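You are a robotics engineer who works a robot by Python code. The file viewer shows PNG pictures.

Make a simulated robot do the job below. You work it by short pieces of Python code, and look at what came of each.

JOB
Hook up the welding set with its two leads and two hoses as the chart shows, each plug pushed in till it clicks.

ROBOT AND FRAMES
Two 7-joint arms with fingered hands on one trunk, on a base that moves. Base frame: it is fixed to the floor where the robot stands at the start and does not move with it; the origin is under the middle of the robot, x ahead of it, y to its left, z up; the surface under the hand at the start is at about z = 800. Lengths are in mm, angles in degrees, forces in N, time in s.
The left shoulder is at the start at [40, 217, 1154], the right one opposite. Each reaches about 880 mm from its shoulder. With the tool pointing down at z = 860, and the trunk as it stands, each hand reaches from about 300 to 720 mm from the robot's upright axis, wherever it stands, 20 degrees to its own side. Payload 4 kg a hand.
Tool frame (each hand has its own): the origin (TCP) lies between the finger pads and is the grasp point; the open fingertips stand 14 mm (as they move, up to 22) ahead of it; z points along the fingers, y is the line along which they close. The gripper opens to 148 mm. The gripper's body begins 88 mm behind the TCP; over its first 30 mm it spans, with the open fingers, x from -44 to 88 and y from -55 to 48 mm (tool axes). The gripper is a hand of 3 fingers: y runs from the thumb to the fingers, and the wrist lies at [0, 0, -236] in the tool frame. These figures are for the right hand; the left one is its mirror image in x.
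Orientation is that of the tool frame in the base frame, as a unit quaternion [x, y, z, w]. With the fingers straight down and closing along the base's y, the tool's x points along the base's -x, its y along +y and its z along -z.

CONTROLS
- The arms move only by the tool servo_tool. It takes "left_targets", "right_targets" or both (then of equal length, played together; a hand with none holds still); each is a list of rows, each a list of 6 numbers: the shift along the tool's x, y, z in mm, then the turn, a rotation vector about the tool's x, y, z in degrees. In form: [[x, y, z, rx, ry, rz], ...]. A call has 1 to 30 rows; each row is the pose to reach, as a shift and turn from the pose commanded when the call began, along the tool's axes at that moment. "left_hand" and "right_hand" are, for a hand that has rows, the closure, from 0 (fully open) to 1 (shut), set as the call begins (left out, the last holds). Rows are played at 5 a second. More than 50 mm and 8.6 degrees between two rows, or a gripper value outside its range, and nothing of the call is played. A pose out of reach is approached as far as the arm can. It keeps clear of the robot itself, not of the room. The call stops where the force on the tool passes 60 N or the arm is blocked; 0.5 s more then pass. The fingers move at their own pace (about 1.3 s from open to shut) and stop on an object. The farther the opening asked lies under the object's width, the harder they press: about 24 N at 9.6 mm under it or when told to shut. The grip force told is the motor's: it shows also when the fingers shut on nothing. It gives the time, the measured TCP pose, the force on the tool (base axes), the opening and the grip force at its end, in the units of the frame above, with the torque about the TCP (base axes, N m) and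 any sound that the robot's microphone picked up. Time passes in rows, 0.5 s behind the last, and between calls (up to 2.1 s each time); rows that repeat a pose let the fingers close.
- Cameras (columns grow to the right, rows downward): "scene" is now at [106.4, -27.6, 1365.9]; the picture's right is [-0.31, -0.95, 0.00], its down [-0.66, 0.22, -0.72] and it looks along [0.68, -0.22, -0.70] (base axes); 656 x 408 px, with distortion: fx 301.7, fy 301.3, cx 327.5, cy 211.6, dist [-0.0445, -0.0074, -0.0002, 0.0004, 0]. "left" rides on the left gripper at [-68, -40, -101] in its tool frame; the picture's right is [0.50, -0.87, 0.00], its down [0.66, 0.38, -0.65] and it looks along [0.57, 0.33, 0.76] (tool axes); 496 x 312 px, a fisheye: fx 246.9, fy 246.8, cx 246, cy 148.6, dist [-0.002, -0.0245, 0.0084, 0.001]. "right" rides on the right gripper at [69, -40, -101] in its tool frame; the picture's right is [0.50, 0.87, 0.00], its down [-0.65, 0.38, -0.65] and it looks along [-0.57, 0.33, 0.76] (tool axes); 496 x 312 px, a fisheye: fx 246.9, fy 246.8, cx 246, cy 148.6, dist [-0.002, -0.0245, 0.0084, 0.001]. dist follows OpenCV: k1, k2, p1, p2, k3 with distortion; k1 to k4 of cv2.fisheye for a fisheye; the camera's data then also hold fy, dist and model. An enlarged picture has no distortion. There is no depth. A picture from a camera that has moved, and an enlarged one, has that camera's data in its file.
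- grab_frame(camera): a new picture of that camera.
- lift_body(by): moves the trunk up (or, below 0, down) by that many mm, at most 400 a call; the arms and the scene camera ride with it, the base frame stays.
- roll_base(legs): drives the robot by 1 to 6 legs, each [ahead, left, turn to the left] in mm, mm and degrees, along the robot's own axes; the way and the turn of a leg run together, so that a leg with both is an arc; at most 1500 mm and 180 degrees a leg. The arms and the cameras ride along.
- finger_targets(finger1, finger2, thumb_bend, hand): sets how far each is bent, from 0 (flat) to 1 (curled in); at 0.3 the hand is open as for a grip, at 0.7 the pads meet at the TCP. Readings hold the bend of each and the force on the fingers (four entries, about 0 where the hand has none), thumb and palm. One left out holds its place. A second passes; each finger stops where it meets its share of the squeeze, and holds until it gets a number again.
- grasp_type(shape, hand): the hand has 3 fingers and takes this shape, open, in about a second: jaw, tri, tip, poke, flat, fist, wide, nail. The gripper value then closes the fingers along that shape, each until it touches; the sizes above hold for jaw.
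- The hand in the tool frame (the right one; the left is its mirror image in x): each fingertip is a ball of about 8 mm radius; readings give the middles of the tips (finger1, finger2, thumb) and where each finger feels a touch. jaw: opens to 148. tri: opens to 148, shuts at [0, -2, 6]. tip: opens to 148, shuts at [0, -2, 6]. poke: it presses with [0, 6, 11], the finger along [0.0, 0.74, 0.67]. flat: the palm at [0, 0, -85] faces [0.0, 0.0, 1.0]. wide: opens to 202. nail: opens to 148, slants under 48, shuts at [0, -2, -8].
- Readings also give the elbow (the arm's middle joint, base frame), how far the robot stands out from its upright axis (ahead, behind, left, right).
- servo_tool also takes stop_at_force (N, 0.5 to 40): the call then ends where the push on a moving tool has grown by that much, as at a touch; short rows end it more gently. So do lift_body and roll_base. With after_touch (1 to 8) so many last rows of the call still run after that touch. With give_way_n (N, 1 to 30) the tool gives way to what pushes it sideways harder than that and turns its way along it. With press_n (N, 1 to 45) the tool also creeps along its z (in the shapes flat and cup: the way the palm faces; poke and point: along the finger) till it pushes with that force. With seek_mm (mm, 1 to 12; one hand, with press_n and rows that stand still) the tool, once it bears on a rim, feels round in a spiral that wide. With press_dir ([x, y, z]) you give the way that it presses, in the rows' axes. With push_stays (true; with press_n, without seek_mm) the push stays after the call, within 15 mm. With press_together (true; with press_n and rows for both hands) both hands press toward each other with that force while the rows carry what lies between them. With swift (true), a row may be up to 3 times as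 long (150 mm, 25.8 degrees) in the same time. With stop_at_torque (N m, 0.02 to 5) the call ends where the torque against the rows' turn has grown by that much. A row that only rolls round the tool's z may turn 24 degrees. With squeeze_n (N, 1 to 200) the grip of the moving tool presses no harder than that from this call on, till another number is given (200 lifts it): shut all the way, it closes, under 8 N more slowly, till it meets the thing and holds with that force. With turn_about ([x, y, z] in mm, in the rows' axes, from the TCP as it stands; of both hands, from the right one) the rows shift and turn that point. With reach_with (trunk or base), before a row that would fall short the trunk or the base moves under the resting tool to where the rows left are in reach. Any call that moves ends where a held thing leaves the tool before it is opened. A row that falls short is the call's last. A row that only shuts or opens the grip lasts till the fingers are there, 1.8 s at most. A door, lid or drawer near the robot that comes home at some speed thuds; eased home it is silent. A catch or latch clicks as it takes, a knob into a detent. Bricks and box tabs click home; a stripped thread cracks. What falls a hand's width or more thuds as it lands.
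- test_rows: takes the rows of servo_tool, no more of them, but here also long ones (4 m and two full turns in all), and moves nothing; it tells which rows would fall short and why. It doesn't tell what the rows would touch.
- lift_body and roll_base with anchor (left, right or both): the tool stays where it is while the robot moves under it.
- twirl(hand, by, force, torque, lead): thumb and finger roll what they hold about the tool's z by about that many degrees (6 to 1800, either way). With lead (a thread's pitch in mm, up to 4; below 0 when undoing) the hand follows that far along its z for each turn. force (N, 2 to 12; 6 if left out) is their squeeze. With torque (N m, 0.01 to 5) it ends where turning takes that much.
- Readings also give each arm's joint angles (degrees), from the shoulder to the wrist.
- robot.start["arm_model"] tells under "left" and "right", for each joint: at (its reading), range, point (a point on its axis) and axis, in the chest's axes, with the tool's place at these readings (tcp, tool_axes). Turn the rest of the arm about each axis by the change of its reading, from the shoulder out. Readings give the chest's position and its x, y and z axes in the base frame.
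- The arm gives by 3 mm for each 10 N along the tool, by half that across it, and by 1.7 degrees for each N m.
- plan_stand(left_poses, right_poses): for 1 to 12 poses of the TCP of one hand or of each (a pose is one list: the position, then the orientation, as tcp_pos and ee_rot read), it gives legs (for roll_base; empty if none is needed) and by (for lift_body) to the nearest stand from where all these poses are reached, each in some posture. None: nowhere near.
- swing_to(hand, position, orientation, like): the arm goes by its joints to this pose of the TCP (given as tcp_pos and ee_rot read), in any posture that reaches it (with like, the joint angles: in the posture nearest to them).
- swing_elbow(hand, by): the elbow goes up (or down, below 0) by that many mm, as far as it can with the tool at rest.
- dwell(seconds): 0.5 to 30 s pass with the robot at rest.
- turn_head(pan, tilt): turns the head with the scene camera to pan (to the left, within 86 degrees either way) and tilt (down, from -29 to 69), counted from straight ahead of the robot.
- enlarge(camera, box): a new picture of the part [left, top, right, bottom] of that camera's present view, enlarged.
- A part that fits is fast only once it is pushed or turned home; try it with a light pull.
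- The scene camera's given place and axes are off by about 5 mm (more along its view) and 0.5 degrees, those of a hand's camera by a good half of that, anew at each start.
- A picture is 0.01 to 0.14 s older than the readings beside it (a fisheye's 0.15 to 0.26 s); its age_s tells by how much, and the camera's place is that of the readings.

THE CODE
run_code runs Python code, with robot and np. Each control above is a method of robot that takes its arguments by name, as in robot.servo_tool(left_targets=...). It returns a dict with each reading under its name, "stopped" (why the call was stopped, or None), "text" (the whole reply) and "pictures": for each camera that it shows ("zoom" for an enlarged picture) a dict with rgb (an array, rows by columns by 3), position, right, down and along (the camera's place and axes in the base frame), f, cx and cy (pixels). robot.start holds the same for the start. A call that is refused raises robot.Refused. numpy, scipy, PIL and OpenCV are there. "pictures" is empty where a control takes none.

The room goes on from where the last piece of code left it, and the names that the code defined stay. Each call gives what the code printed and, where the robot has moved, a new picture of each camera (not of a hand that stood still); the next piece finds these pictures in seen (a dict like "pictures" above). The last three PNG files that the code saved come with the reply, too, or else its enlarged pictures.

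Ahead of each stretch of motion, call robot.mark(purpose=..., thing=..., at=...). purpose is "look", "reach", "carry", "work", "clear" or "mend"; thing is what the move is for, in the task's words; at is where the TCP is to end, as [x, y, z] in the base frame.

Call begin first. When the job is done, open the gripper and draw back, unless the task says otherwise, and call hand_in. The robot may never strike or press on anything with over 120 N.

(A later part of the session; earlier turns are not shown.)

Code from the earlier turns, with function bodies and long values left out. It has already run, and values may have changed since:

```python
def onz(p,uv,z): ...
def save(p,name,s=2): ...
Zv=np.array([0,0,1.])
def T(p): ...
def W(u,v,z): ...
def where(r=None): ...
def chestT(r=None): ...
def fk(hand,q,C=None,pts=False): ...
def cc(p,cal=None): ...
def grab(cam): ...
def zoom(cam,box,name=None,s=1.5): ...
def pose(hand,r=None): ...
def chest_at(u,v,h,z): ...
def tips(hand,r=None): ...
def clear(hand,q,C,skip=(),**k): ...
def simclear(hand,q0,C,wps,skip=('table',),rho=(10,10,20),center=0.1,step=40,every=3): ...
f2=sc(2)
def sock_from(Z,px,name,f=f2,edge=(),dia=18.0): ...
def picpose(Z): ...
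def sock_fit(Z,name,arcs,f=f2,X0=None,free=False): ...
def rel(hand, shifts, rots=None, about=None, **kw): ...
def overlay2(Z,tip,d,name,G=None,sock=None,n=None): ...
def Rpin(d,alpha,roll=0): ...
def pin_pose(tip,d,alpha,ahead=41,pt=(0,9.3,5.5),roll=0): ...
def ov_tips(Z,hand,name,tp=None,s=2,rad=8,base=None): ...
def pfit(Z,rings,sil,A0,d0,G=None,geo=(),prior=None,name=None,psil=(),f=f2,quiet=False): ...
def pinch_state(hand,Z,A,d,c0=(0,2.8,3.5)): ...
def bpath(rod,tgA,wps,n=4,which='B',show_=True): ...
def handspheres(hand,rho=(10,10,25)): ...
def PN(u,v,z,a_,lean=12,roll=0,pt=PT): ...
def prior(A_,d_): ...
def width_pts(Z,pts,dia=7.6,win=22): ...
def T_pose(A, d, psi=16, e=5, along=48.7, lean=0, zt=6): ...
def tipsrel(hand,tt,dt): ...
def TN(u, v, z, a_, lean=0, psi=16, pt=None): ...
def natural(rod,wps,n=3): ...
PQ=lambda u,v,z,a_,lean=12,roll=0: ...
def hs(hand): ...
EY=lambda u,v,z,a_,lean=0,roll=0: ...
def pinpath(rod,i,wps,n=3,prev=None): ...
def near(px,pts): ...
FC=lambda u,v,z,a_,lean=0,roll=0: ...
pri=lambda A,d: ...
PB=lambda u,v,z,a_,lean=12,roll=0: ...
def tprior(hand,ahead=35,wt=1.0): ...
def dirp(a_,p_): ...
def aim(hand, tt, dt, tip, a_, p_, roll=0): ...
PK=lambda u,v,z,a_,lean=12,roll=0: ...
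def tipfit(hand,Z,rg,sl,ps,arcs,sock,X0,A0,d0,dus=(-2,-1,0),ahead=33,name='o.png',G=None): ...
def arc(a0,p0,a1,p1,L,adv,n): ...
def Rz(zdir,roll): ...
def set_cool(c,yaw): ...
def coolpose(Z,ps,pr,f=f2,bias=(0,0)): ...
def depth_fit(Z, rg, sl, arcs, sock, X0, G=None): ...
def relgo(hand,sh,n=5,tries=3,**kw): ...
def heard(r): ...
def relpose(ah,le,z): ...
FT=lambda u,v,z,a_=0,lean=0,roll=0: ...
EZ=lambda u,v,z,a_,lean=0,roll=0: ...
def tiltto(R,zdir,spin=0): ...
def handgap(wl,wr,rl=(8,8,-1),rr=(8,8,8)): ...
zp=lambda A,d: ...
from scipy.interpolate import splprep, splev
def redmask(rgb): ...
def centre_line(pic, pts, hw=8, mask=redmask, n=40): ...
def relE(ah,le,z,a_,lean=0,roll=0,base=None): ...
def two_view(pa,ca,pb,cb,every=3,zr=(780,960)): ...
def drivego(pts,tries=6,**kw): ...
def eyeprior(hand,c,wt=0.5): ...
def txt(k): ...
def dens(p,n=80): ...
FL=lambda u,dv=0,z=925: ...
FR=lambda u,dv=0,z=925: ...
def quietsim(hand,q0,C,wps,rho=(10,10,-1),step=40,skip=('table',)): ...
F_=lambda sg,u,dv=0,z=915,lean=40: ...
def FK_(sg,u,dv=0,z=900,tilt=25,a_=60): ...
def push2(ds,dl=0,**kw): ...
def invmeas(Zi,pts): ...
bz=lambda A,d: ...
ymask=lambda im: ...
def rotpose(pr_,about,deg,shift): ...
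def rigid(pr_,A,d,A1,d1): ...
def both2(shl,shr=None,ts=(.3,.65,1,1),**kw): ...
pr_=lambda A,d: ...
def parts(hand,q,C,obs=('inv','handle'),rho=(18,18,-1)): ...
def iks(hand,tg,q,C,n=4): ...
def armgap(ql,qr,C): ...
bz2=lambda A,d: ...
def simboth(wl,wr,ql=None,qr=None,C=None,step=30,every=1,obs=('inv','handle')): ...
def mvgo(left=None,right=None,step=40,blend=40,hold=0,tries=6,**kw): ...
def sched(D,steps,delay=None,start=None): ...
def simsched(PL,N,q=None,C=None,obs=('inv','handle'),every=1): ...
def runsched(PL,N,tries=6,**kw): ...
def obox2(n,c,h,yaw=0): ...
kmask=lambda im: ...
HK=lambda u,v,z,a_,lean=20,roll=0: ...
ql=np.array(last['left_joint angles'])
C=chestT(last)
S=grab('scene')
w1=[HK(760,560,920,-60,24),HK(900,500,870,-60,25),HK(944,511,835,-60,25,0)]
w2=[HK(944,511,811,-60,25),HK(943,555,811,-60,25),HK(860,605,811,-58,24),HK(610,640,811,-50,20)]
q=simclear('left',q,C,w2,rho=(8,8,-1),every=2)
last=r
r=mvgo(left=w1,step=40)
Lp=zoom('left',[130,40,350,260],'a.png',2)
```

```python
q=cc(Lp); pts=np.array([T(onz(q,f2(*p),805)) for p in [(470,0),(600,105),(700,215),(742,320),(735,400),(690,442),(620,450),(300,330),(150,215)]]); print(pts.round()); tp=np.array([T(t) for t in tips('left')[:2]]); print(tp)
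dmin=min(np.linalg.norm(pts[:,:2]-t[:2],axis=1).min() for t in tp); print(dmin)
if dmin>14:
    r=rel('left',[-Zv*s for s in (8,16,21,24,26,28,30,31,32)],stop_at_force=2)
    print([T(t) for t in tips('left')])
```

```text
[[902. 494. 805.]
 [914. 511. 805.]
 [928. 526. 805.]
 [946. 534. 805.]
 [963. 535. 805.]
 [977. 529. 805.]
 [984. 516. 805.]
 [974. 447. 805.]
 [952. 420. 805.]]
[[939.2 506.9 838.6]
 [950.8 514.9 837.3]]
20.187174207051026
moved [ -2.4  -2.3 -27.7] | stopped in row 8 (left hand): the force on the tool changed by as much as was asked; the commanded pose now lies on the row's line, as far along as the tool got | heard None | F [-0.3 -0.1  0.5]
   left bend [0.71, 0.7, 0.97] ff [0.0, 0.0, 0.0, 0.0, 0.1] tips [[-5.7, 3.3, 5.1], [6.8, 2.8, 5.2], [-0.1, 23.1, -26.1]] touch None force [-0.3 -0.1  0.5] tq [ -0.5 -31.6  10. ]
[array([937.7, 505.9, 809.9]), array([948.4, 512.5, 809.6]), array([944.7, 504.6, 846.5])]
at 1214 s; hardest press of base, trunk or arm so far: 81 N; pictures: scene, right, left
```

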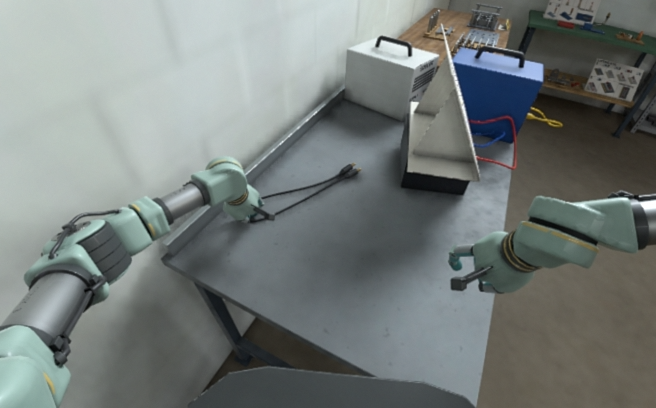

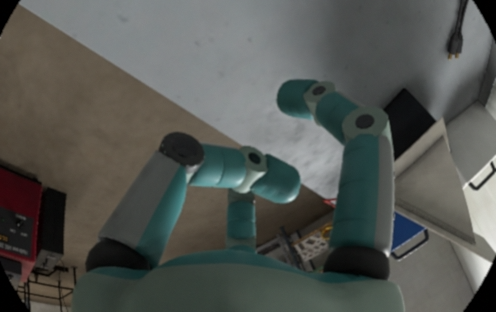

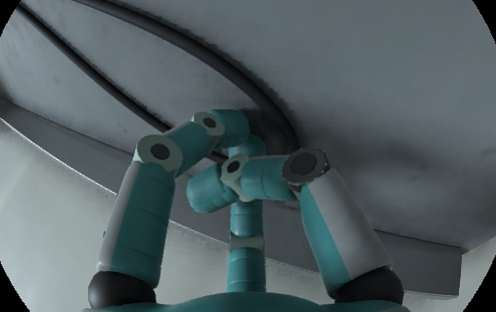

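```python
w2=[HK(950,530,810.4,-60,25),HK(935,570,810.4,-60,25),HK(850,610,810.4,-58,24),HK(620,640,810.4,-50,22)]
robot.mark(purpose='carry',thing='black lead (drawn by its loop)',at=[float(x) for x in w2[-1][0]])
r=mvgo(left=w2,step=24,blend=30); print(T(last['left_elbow']),[T(t) for t in tips('left')]); hs('left')
S=grab('scene'); save(S,'b.png',2)
```

```text
t 1218.7 stopped: None | base [ 384. 1033.] -66.5 | L [619.7 640.2 815.4] F [ 0.3 -0.6 -0.5] | R [370.4 525.  962.4] F [-0.9  0.5  0.4]
left at [619.7 640.2 815.4] err [ 2.1 -2.7  1.1] deg 0.2 q [54.1, 17.0, -85.1, 112.6, 80.9, -131.3, 151.8]
[ 790.6  847.7 1021.3] [array([618.5, 631.7, 812.7]), array([627.8, 641. , 811.6]), array([626. , 631.8, 850.3])]
   left bend [0.7, 0.7, 0.96] ff [0.0, 0.0, 0.0, 0.1, 0.0] tips [[-6.3, 4.3, 4.7], [6.8, 2.8, 5.2], [-0.5, 22.8, -28.4]] touch None force [ 0.3 -0.6 -0.5] tq [-6.  19.1  0. ]
at 1219 s; hardest press of base, trunk or arm so far: 81 N; pictures: scene, left, b.png
```

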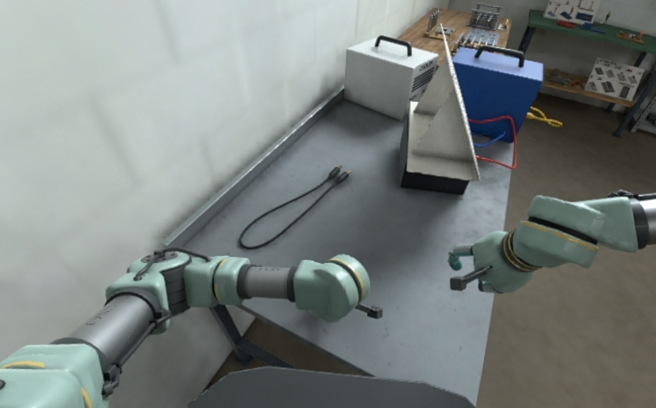

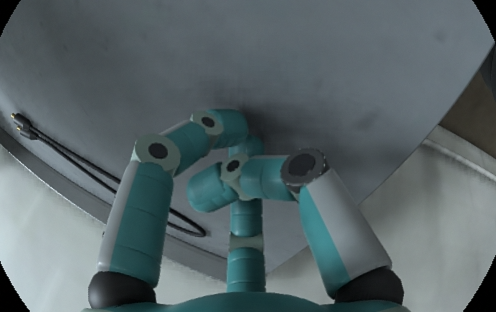

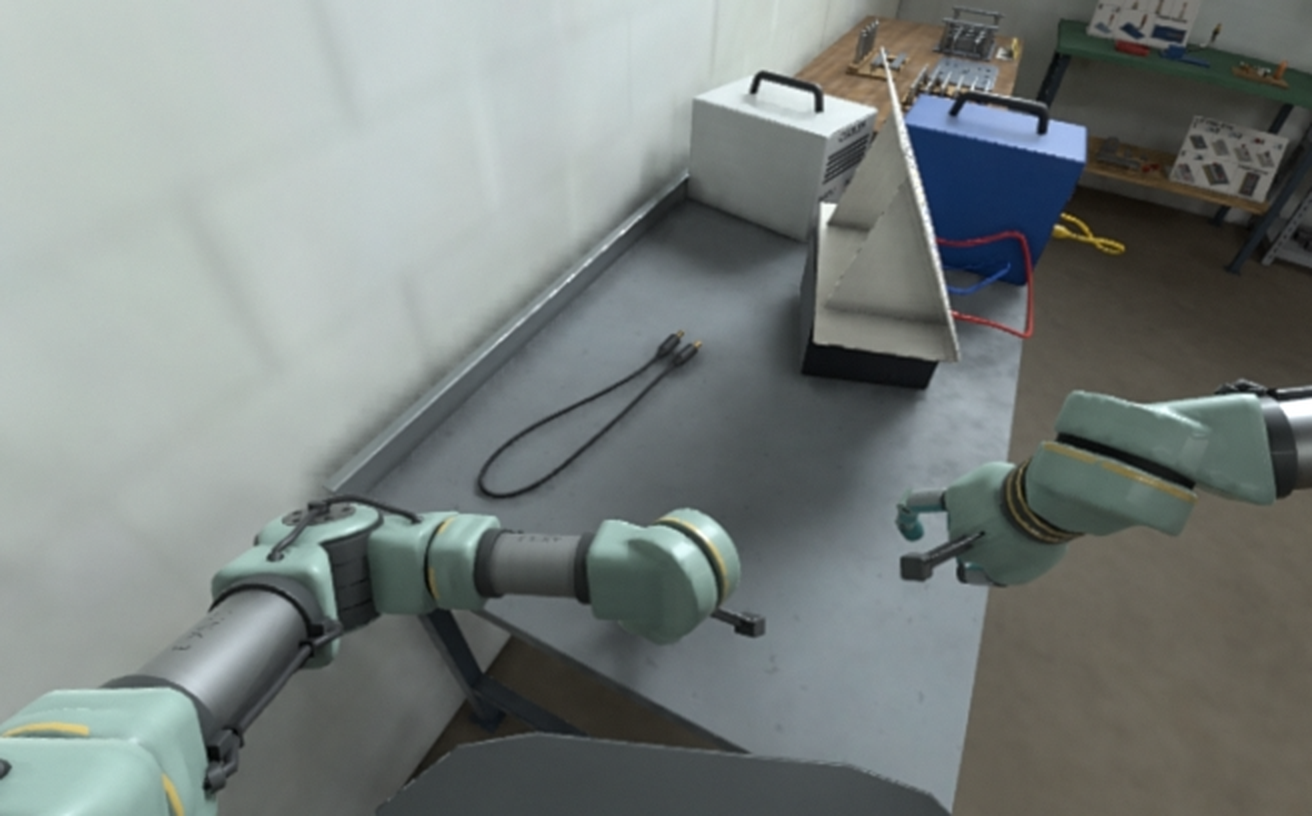

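```python
Zs=zoom('scene',[225,145,375,265],'a.png',2)
```

```text
at 1219 s; hardest press of base, trunk or arm so far: 81 N; pictures: a.png
```

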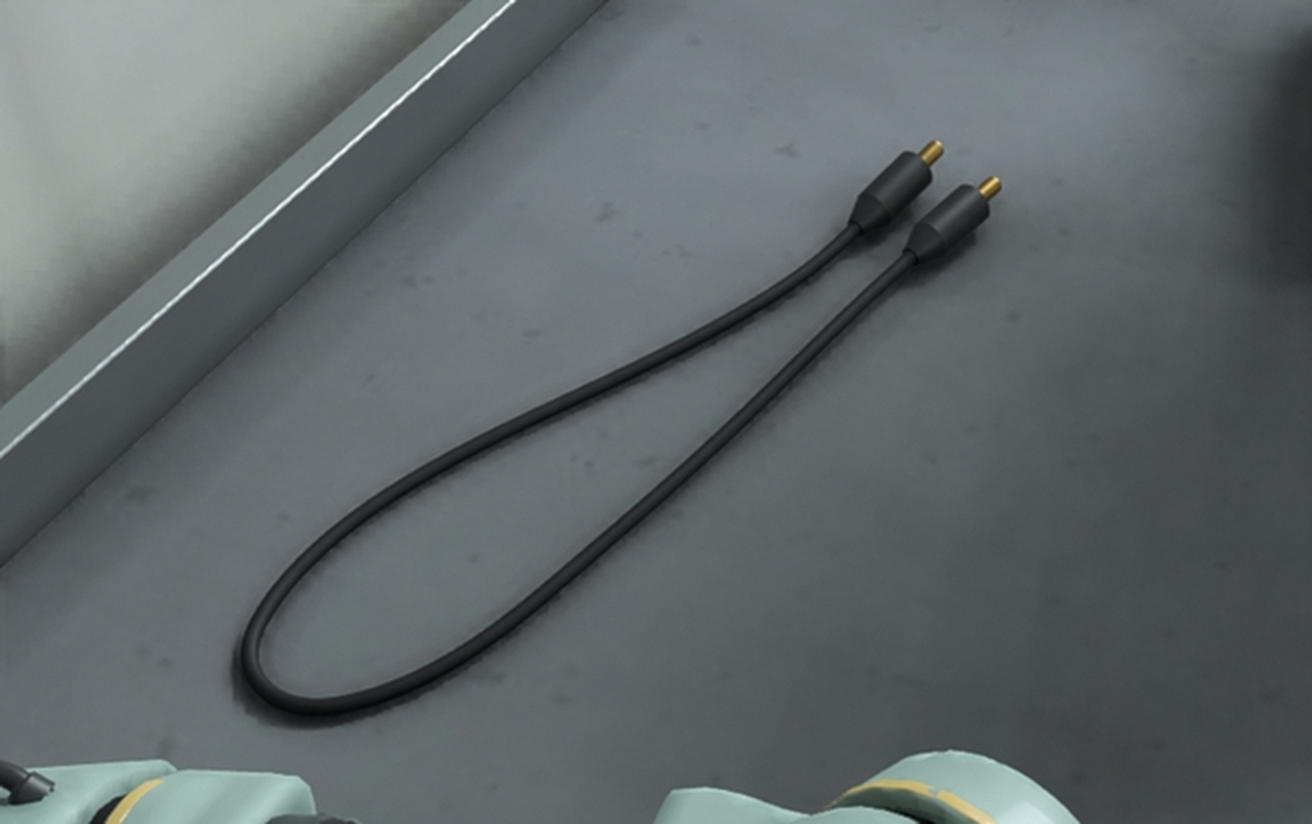

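```python
q=cc(Zs)
BK2=np.array([T(onz(q,f2(*p),805.5)) for p in [(910,258),(800,365),(690,465),(570,570),(470,650),(390,692),(320,706),(270,692),(248,650),(275,595),(340,530),(440,463),(560,405),(680,348),(790,285),(853,228)]]); print(BK2.round())
for nm,a,b in (('front',(997,182),(913,254)),('back',(939,145),(856,224))):
    A_=T(onz(q,f2(*a),811.8)); B_=T(onz(q,f2(*b),811.8)); print(nm,A_,B_,np.linalg.norm(A_-B_),np.degrees(np.arctan2(*(A_-B_)[1::-1])))
```

```text
[[795. 253. 806.]
 [803. 343. 806.]
 [813. 420. 806.]
 [823. 495. 806.]
 [834. 549. 806.]
 [848. 581. 806.]
 [867. 599. 806.]
 [888. 603. 806.]
 [909. 592. 806.]
 [918. 565. 806.]
 [918. 524. 806.]
 [906. 472. 806.]
 [881. 418. 806.]
 [855. 361. 806.]
 [834. 298. 806.]
 [829. 247. 806.]]
front [781.  188.1 811.8] [791.4 256.7 811.8] 69.29091012874184 -98.57974310130565
back [819.2 176.1 811.8] [825.3 250.8 811.8] 74.8877284040802 -94.66632193460205
at 1219 s; hardest press of base, trunk or arm so far: 81 N; pictures: none, as the robot has not moved
```

```python
ql=np.array(last['left_joint angles']); C=chestT(last)
w1=[HK(690,620,850,-54,22),HK(860,570,850,-60,24),HK(871,566,813.5,-60,24)]
print(quietsim('left',ql,C,w1,rho=(8,8,-1)))
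robot.mark(purpose='mend',thing='black lead (loop)',at=[float(x) for x in w1[-1][0]])
r=mvgo(left=w1,step=36,blend=25,hold=1); print([T(t) for t in tips('left')])
r=rel('left',[0*Zv]*5,press_n=4,press_dir=-Zv); print([T(t) for t in tips('left')])
Lp=zoom('left',[130,40,350,260],'a.png',2)
```

```text
(array([ 54. ,  37. , -66.6,  89.8,  67.6, -90.2,  82.6]), 0, 30, (69, 'wall', 'elbow', 6))
t 1222.2 stopped: None | base [ 384. 1033.] -66.5 | L [870.4 571.1 816.3] F [ 0.7 -0.3 -1.1] | R [370.4 525.2 962.3] F [-0.7 -0.  -0.5]
left at [870.4 571.1 816.3] err [ 1.3  1.7 -1. ] deg 0.3 q [54.5, 38.0, -67.9, 91.3, 67.7, -90.0, 84.1]
[array([867.9, 562.8, 813.8]), array([878.6, 570.4, 812.7]), array([876.7, 562.9, 851.1])]
moved [ 1.   0.5 -2.6] | None | heard None | F [0.2 0.5 2.6]
   left bend [0.71, 0.71, 0.95] ff [0.0, 0.0, 0.0, 0.1, 0.0] tips [[-6.0, 3.7, 5.6], [5.7, 3.3, 5.0], [0.0, 23.4, -29.1]] touch None force [0.2 2.1 4.5] tq [-9.5 -3.  10. ]
[array([869. , 563.6, 810.1]), array([878.8, 570.1, 810.5]), array([876.1, 563.6, 849.9])]
at 1224 s; hardest press of base, trunk or arm so far: 81 N; pictures: scene, left, a.png
```

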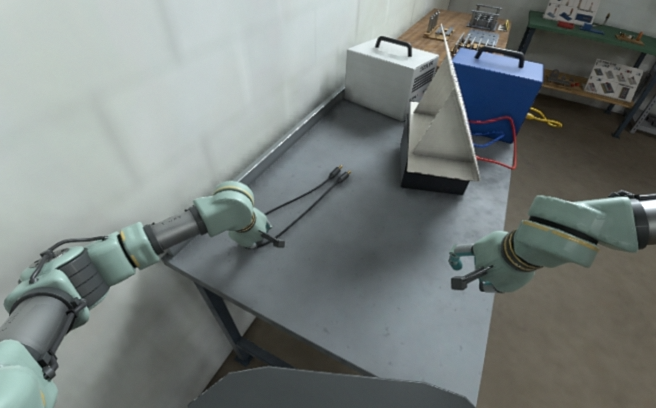

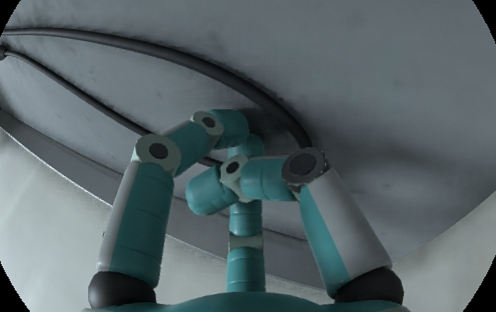

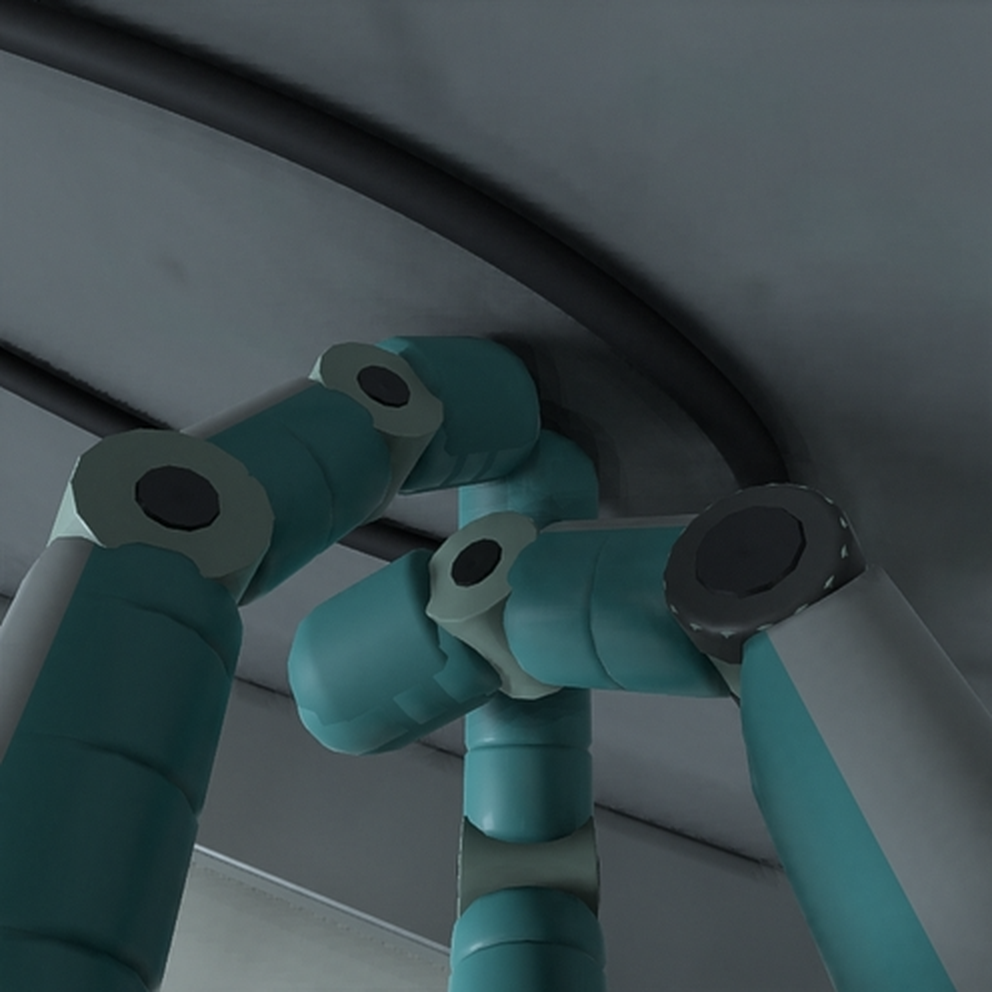

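```python
def curve(pts,step=16):
    pts=np.array(pts,float); tck,_=splprep(pts.T,s=0,k=min(2,len(pts)-1)); X=np.array(splev(np.linspace(0,1,400),tck)).T; s=np.r_[0,np.cumsum(np.linalg.norm(np.diff(X,axis=0),axis=1))]
    n=int(np.ceil(s[-1]/step))+1; w=np.ones(n); w[0]=w[-1]=0.5; t=np.cumsum(w)/w.sum()*s[-1]
    return [W(np.interp(x,s,X[:,0]),np.interp(x,s,X[:,1]),0) for x in t]
sh=curve([(0,0),(-4,28),(-45,56),(-150,70)],15)
robot.mark(purpose='carry',thing='black lead (drawn by its loop)',at=[float(x) for x in pose('left')[0]+sh[-1]])
r=rel('left',sh,press_n=4,press_dir=-Zv); print([T(t) for t in tips('left')])
S=grab('scene'); save(S,'b.png',2)
```

```text
moved [-148.4   67.    -0.6] | None | heard None | F [ 2.2 -2.8  6.2]
   left bend [0.71, 0.71, 0.95] ff [0.0, 6.8, 0.1, 0.1, 0.1] tips [[-6.5, 2.0, 3.6], [6.7, 3.8, 5.2], [0.6, 23.0, -27.9]] touch [None, [4.7, 0.8, 9.2], None] force [ 2.2 -2.8  6.2] tq [-10.6 -66.2  10. ]
[array([719. , 632.4, 810.7]), array([731.6, 637.1, 809.9]), array([728.3, 630.8, 848. ])]
at 1227 s; hardest press of base, trunk or arm so far: 81 N; pictures: scene, left, b.png
```

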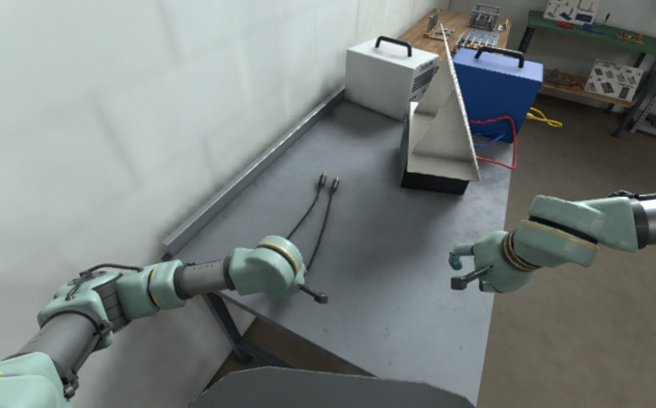

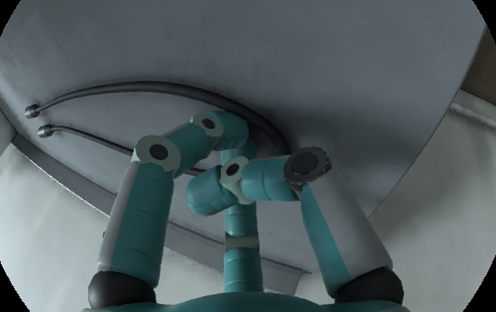

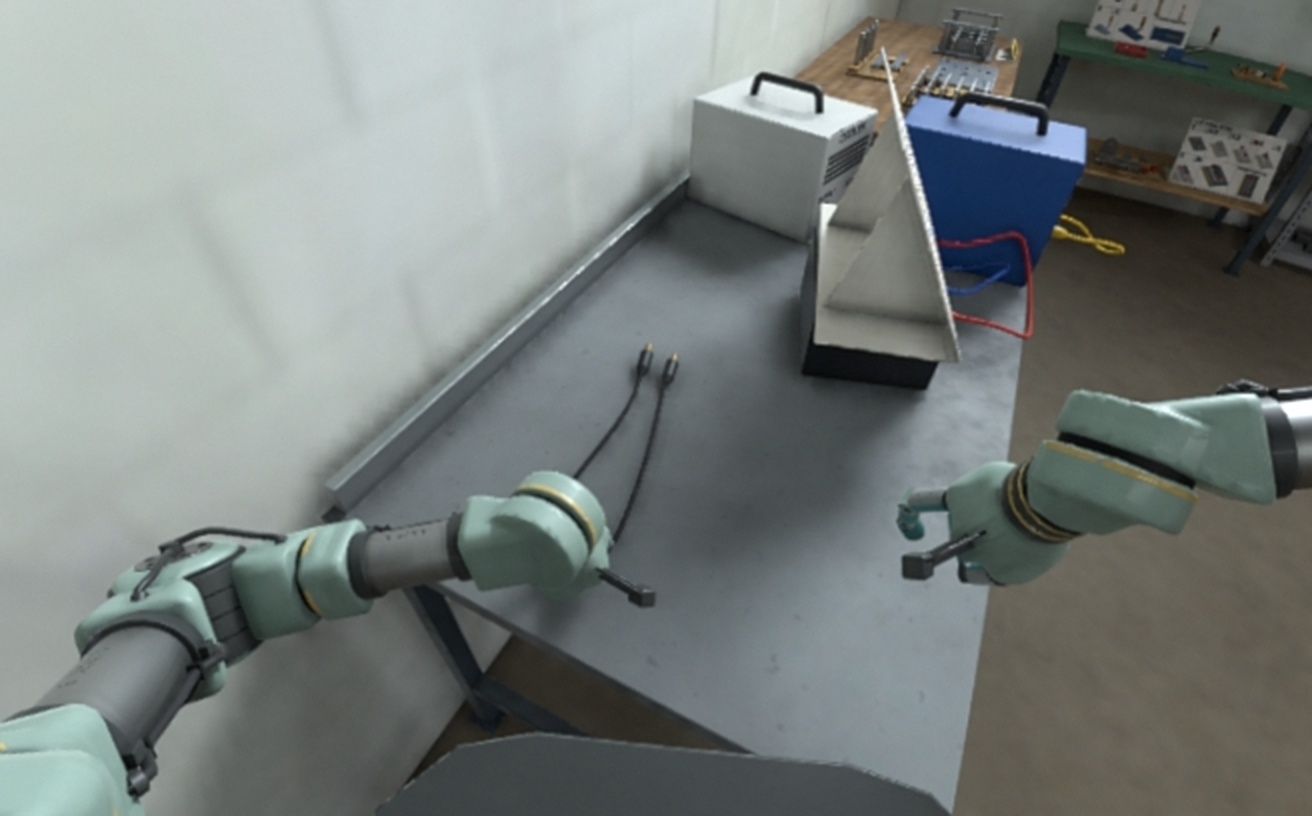

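```python
ql=np.array(last['left_joint angles']); qr=np.array(last['right_joint angles']); C=chestT(last); cz=last['chest position'][2]
q,em,mg,w=quietsim('left',ql,C,[HK(580,645,810,-60,24)],rho=(8,8,-1)); print(q.round(),em,mg,w,armgap(q,qr,C))
tg=HK(580,645,812,-60,24)
for b in [(300,1035,-60),(200,1030,-52),(100,990,-42),(20,920,-32),(-30,850,-25)]:
    C2=chest_at(*b,cz); q,e=iks('left',tg,q,C2); print(b,q.round(),round(e),clear('left',q,C2,rho=(8,8,-1),skip=('table',))[0],'R',T(fk('right',qr,C2)[:3,3]).round(),clear('right',qr,C2,rho=(18,18,-1))[0],armgap(q,qr,C2))
q=simclear('left',q,C2,[HK(450,640,810,-40,24),HK(235,620,810,-15,22)],rho=(8,8,-1),every=2); print(armgap(q,qr,C2))
```

```text
[  47.   13.  -81.  114.   75. -136.  143.] 0 28 (115, 'wall', 'elbow', 0) (106, 'fore', 'cam')
(300, 1035, -60) [  49.   20.  -77.  109.   67. -116.  117.] 0 (250, 'wall', 'elbow') R [319. 536. 970.] (157, 'table', 'finger') (154, 'fore', 'cam')
(200, 1030, -52) [  52.   22.  -74.   99.   65. -100.   94.] 0 (323, 'wall', 'elbow') R [288. 538. 970.] (157, 'table', 'finger') (194, 'fore', 'cam')
(100, 990, -42) [ 55.  22. -73.  87.  67. -87.  71.] 0 (370, 'chartbase', 'finger') R [272. 521. 970.] (157, 'table', 'finger') (224, 'cam', 'finger')
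(20, 920, -32) [ 58.  20. -72.  77.  71. -79.  50.] 0 (370, 'chartbase', 'finger') R [271. 488. 970.] (157, 'table', 'finger') (244, 'cam', 'finger')
(-30, 850, -25) [ 59.  20. -71.  71.  76. -75.  34.] 0 (370, 'chartbase', 'finger') R [272. 452. 970.] (157, 'table', 'finger') (268, 'cam', 'finger')
0 tcp [558. 647. 815.] err 0 q [ 58.  20. -72.  76.  73. -77.  44.] mg 43 elb [ 418.  992. 1056.] [(370, 'chartbase', 'finger'), (423, 'rail', 'finger')]
2 tcp [478. 644. 814.] err 0 q [ 54.  19. -76.  93.  66. -92.  78.] mg 42 elb [ 404.  991. 1034.] [(380, 'chartbase', 'finger'), (420, 'chart', 'finger')]
4 tcp [399. 638. 814.] err 0 q [  51.   14.  -79.  103.   66. -110.  107.] mg 37 elb [ 382.  963. 1010.] [(393, 'chartbase', 'finger'), (408, 'chart', 'finger')]
6 tcp [319. 630. 814.] err 0 q [  47.    6.  -82.  107.   73. -130.  135.] mg 29 elb [348. 921. 987.] [(405, 'chartbase', 'finger'), (408, 'chart', 'finger')]
8 tcp [247. 623. 814.] err 0 q [  45.   -3.  -88.  107.   84. -147.  163.] mg 9 elb [313. 877. 978.] [(418, 'chartbase', 'finger'), (420, 'chart', 'finger')]
9 tcp [231. 621. 814.] err 0 q [  46.   -5.  -91.  107.   87. -148.  170.] mg 2 elb [312. 864. 985.] [(422, 'chartbase', 'finger'), (424, 'chart', 'finger')]
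worst (370, 'chartbase', 'finger', 0)
(71, 'fore', 'cam')
at 1227 s; hardest press of base, trunk or arm so far: 81 N; pictures: none, as the robot has not moved
```

```python
for uu,aa in ((520,-60),(490,-60),(490,-70),(460,-70)):
    q,em,mg,w=quietsim('left',ql,C,[HK(uu,650,810,aa,24)],rho=(8,8,-1)); print(uu,aa,q.round(),em,mg,w,armgap(q,qr,C))
q,em,mg,w=quietsim('left',ql,C,[HK(500,650,810,-60,24)],rho=(8,8,-1))
tg=HK(500,650,812,-60,24)
for b in [(280,1045,-60),(130,1020,-48),(0,940,-34),(-90,840,-22),(-130,740,-13)]:
    C2=chest_at(*b,cz); q,e=iks('left',tg,q,C2); print(b,q.round(),round(e),clear('left',q,C2,rho=(8,8,-1),skip=('table',))[0],'R',T(fk('right',qr,C2)[:3,3]).round(),clear('right',qr,C2,rho=(18,18,-1))[0],armgap(q,qr,C2))
q=simclear('left',q,C2,[HK(400,645,810,-45,24),HK(250,635,810,-20,22)],rho=(8,8,-1),every=2); print(armgap(q,qr,C2))
```

```text
520 -60 [  46.    4.  -85.  110.   79. -143.  153.] 0 19 (114, 'wall', 'elbow', 0) (70, 'fore', 'cam')
490 -60 [  46.   -0.  -87.  107.   80. -144.  156.] 0 16 (113, 'wall', 'elbow', 0) (57, 'fore', 'cam')
490 -70 [  46.    3.  -86.  110.   74. -137.  141.] 0 26 (112, 'wall', 'elbow', 0) (70, 'fore', 'cam')
460 -70 [  46.   -2.  -87.  107.   75. -138.  144.] 0 21 (114, 'wall', 'elbow', 0) (61, 'fore', 'cam')
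(280, 1045, -60) [  49.   13.  -81.  108.   69. -122.  126.] 0 (309, 'wall', 'elbow') R [299. 546. 970.] (157, 'table', 'finger') (100, 'fore', 'cam')
(130, 1020, -48) [  53.   19.  -77.  100.   65. -100.   94.] 0 (391, 'chartbase', 'finger') R [252. 536. 970.] (158, 'table', 'finger') (163, 'fore', 'cam')
(0, 940, -34) [ 57.  21. -76.  88.  68. -84.  64.] 0 (391, 'chartbase', 'finger') R [236. 500. 970.] (159, 'table', 'finger') (213, 'cam', 'finger')
(-90, 840, -22) [ 59.  19. -74.  75.  76. -75.  37.] 0 (391, 'chartbase', 'finger') R [232. 458. 970.] (159, 'table', 'finger') (244, 'cam', 'finger')
(-130, 740, -13) [ 60.  19. -73.  68.  82. -72.  19.] 0 (391, 'chartbase', 'finger') R [248. 413. 970.] (158, 'table', 'finger') (271, 'cam', 'finger')
0 tcp [479. 652. 815.] err 0 q [ 60.  20. -74.  74.  79. -74.  28.] mg 43 elb [ 282.  970. 1063.] [(394, 'chartbase', 'finger'), (433, 'chart', 'finger')]
2 tcp [404. 648. 814.] err 0 q [ 56.  23. -78.  94.  69. -84.  62.] mg 46 elb [ 270.  987. 1045.] [(407, 'chartbase', 'finger'), (423, 'chart', 'finger')]
4 tcp [329. 643. 814.] err 0 q [  53.   20.  -81.  107.   66. -101.   94.] mg 37 elb [ 258.  973. 1023.] [(418, 'chartbase', 'finger'), (422, 'chart', 'finger')]
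6 tcp [262. 637. 814.] err 0 q [  49.   15.  -85.  115.   71. -121.  123.] mg 29 elb [ 242.  942. 1001.] [(429, 'chartbase', 'finger'), (431, 'chart', 'finger')]
7 tcp [246. 636. 814.] err 0 q [  49.   13.  -86.  116.   73. -126.  130.] mg 28 elb [238. 933. 996.] [(432, 'chartbase', 'finger'), (434, 'chart', 'finger')]
worst (394, 'chartbase', 'finger', 0)
(112, 'fore', 'cam')
at 1227 s; hardest press of base, trunk or arm so far: 81 N; pictures: none, as the robot has not moved
```

```python
sh=curve([(0,0),(-110,13),(-224,16)],17)
robot.mark(purpose='carry',thing='black lead (drawn by its loop)',at=[float(x) for x in pose('left')[0]+sh[-1]])
r=rel('left',sh,press_n=3.5,press_dir=-Zv); print([T(t) for t in tips('left')],last['left_joint angles'])
S=grab('scene'); save(S,'b.png',2)
```

```text
moved [-226.3   17.8    1.2] | None | heard None | F [1.5 0.4 3.5]
   left bend [0.7, 0.72, 0.95] ff [0.1, 0.1, 0.1, 0.0, 0.1] tips [[-5.8, 4.9, 4.9], [4.6, -0.1, 3.6], [-0.1, 23.2, -28.3]] touch None force [1.5 0.4 3.5] tq [  2.5 -41.2  10. ]
[array([494.9, 647.8, 811.9]), array([501.3, 657.4, 811. ]), array([501.5, 648. , 849.6])] [44.2, 1.6, -84.7, 110.4, 80.5, -148.1, 157.5]
at 1231 s; hardest press of base, trunk or arm so far: 81 N; pictures: scene, left, b.png
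```

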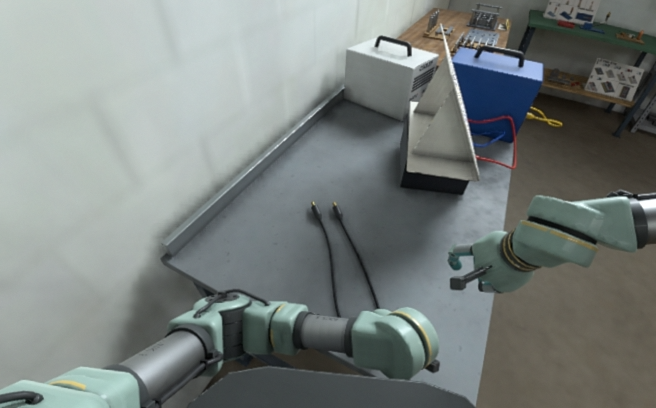

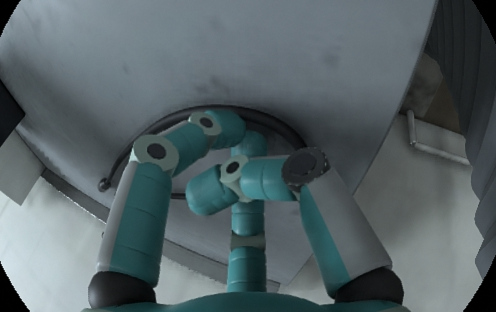

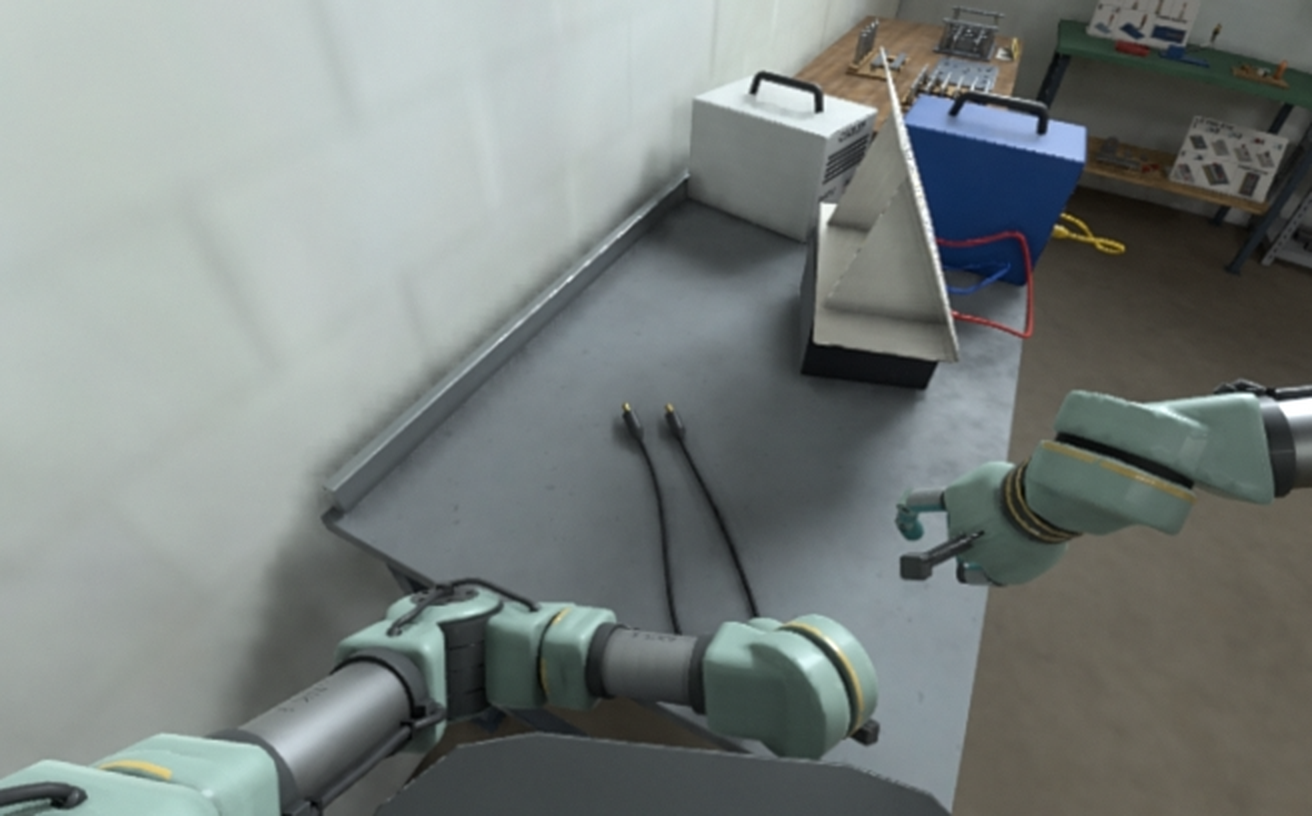

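```python
r=rel('left',[W(-4,7,0),W(-6,11,0),W(-6,11,0)],press_n=5.5,press_dir=-Zv)
b0=where()[0]; d_=np.array([np.cos(np.radians(116)),np.sin(np.radians(116))])
b1=b0+d_*108
robot.mark(purpose='carry',thing='black lead (drawn by its loop)',at=[float(x) for x in pose('left')[0]+W(*(d_*108),0)])
r=drivego([(b1[0],b1[1],-66)],stop_at_force=15); print([T(t) for t in tips('left')])
S=grab('scene'); save(S,'b.png',2)
```

```text
moved [-7.6 10.9 -1.3] | None | heard None | F [ 1.5 -1.6  5.6]
   left bend [0.69, 0.72, 0.94] ff [0.1, 3.6, 0.0, 0.0, 0.1] tips [[-6.5, 6.8, 6.6], [4.6, -0.1, 3.6], [0.2, 23.7, -27.8]] touch [None, [2.7, -2.6, 9.9], None] force [ 1.5 -1.6  5.6] tq [-38.1 -12.   30. ]
t 1235.7 stopped: None | base [ 337. 1136.] -65.7 | L [443.5 771.  814.1] F [ 1.1 -0.1 -0.2] | R [323.1 628.2 962.7] F [-0.1  0.4  1. ]
[array([439.7, 763.4, 811.3]), array([452. , 771.1, 809.3]), array([448.4, 763.1, 850.1])]
at 1236 s; hardest press of base, trunk or arm so far: 81 N; pictures: scene, right, left, b.png
```

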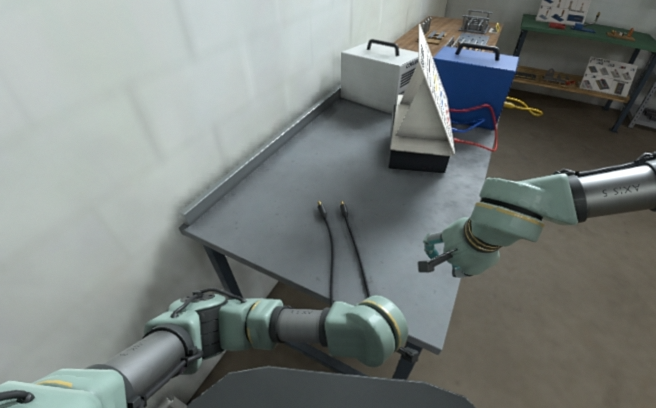

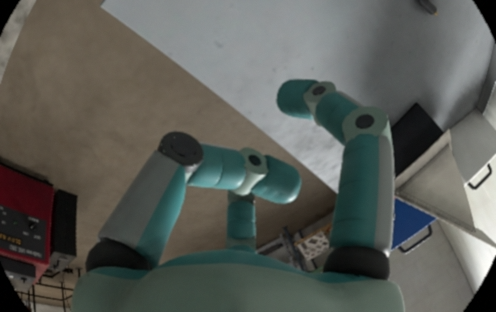

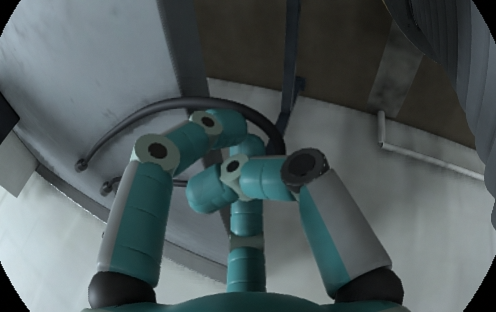

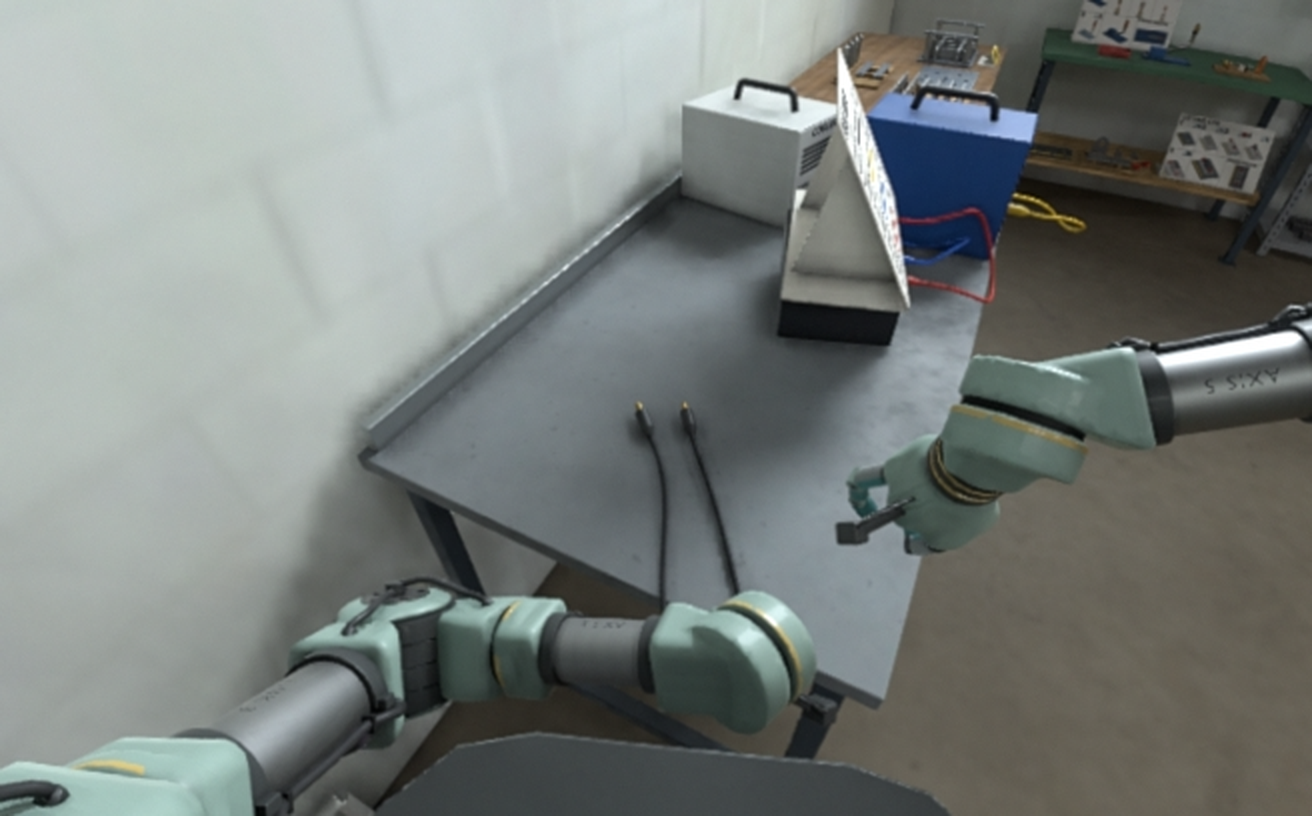

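```python
q=cc(S)
for nm,a,b in (('right',(685,403),(691,434)),('left',(639,403),(649,434))):
    A_=T(onz(q,f2(*a),811.8)); B_=T(onz(q,f2(*b),811.8)); print(nm,A_,B_,np.linalg.norm(A_-B_),np.degrees(np.arctan2(*(A_-B_)[1::-1])))
print([T(onz(q,f2(*p),805)).round() for p in [(661,465),(664,520),(662,595),(712,500),(736,590)]])
print([T(onz(q,f2(*p),801.5)).round() for p in [(365,457),(500,528),(655,595),(878,700)]])
```

```text
right [668.2 415.6 811.8] [628.2 472.7 811.8] 69.63465802535839 -54.96229681983934
left [731.9 449.8 811.8] [683.2 502.3 811.8] 71.63171278976338 -47.148565242437385
[array([640., 543., 805.]), array([589., 626., 805.]), array([537., 724., 805.]), array([548., 566., 805.]), array([463., 676., 805.])]
[array([1038.,  738.,  802.]), array([773., 740., 802.]), array([545., 726., 802.]), array([279., 722., 802.])]
at 1236 s; hardest press of base, trunk or arm so far: 81 N; pictures: none, as the robot has not moved
```

```python
r=rel('left',[W(-2,4,-5),W(-4,8,-11),W(-5,10,-14)])
b0=where()[0]; d_=np.array([np.cos(np.radians(120)),np.sin(np.radians(120))]); b1=b0+d_*120
robot.mark(purpose='carry',thing='black lead (drawn by its loop)',at=[float(x) for x in pose('left')[0]+W(*(d_*120),0)])
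r=drivego([(b1[0],b1[1],-65.7)],stop_at_force=15); print([T(t) for t in tips('left')])
S=grab('scene'); save(S,'b.png',2); Zs=zoom('scene',[290,180,400,300],'a.png',2)
```

```text
moved [ -1.5   7.7 -15.5] | None | heard None | F [-0.3  0.5  1.3]
   left bend [0.7, 0.7, 0.95] ff [0.0, 0.0, 0.1, 0.0, 0.0] tips [[-7.2, 3.0, 4.4], [7.3, 2.0, 6.2], [0.3, 22.9, -29.1]] touch None force [-0.3  0.5  1.3] tq [ 6.5 12.5  0. ]
t 1241.3 stopped: None | base [ 279. 1240.] -66.4 | L [382.2 883.1 797.1] F [-0.2 -0.2  0.1] | R [264.1 734.7 963.2] F [-0.2 -0.8 -0.1]
[array([378.4, 875.5, 794.3]), array([390.7, 883.2, 792.2]), array([387.7, 875. , 831.7])]
at 1241 s; hardest press of base, trunk or arm so far: 81 N; pictures: scene, right, left, b.png, a.png
```

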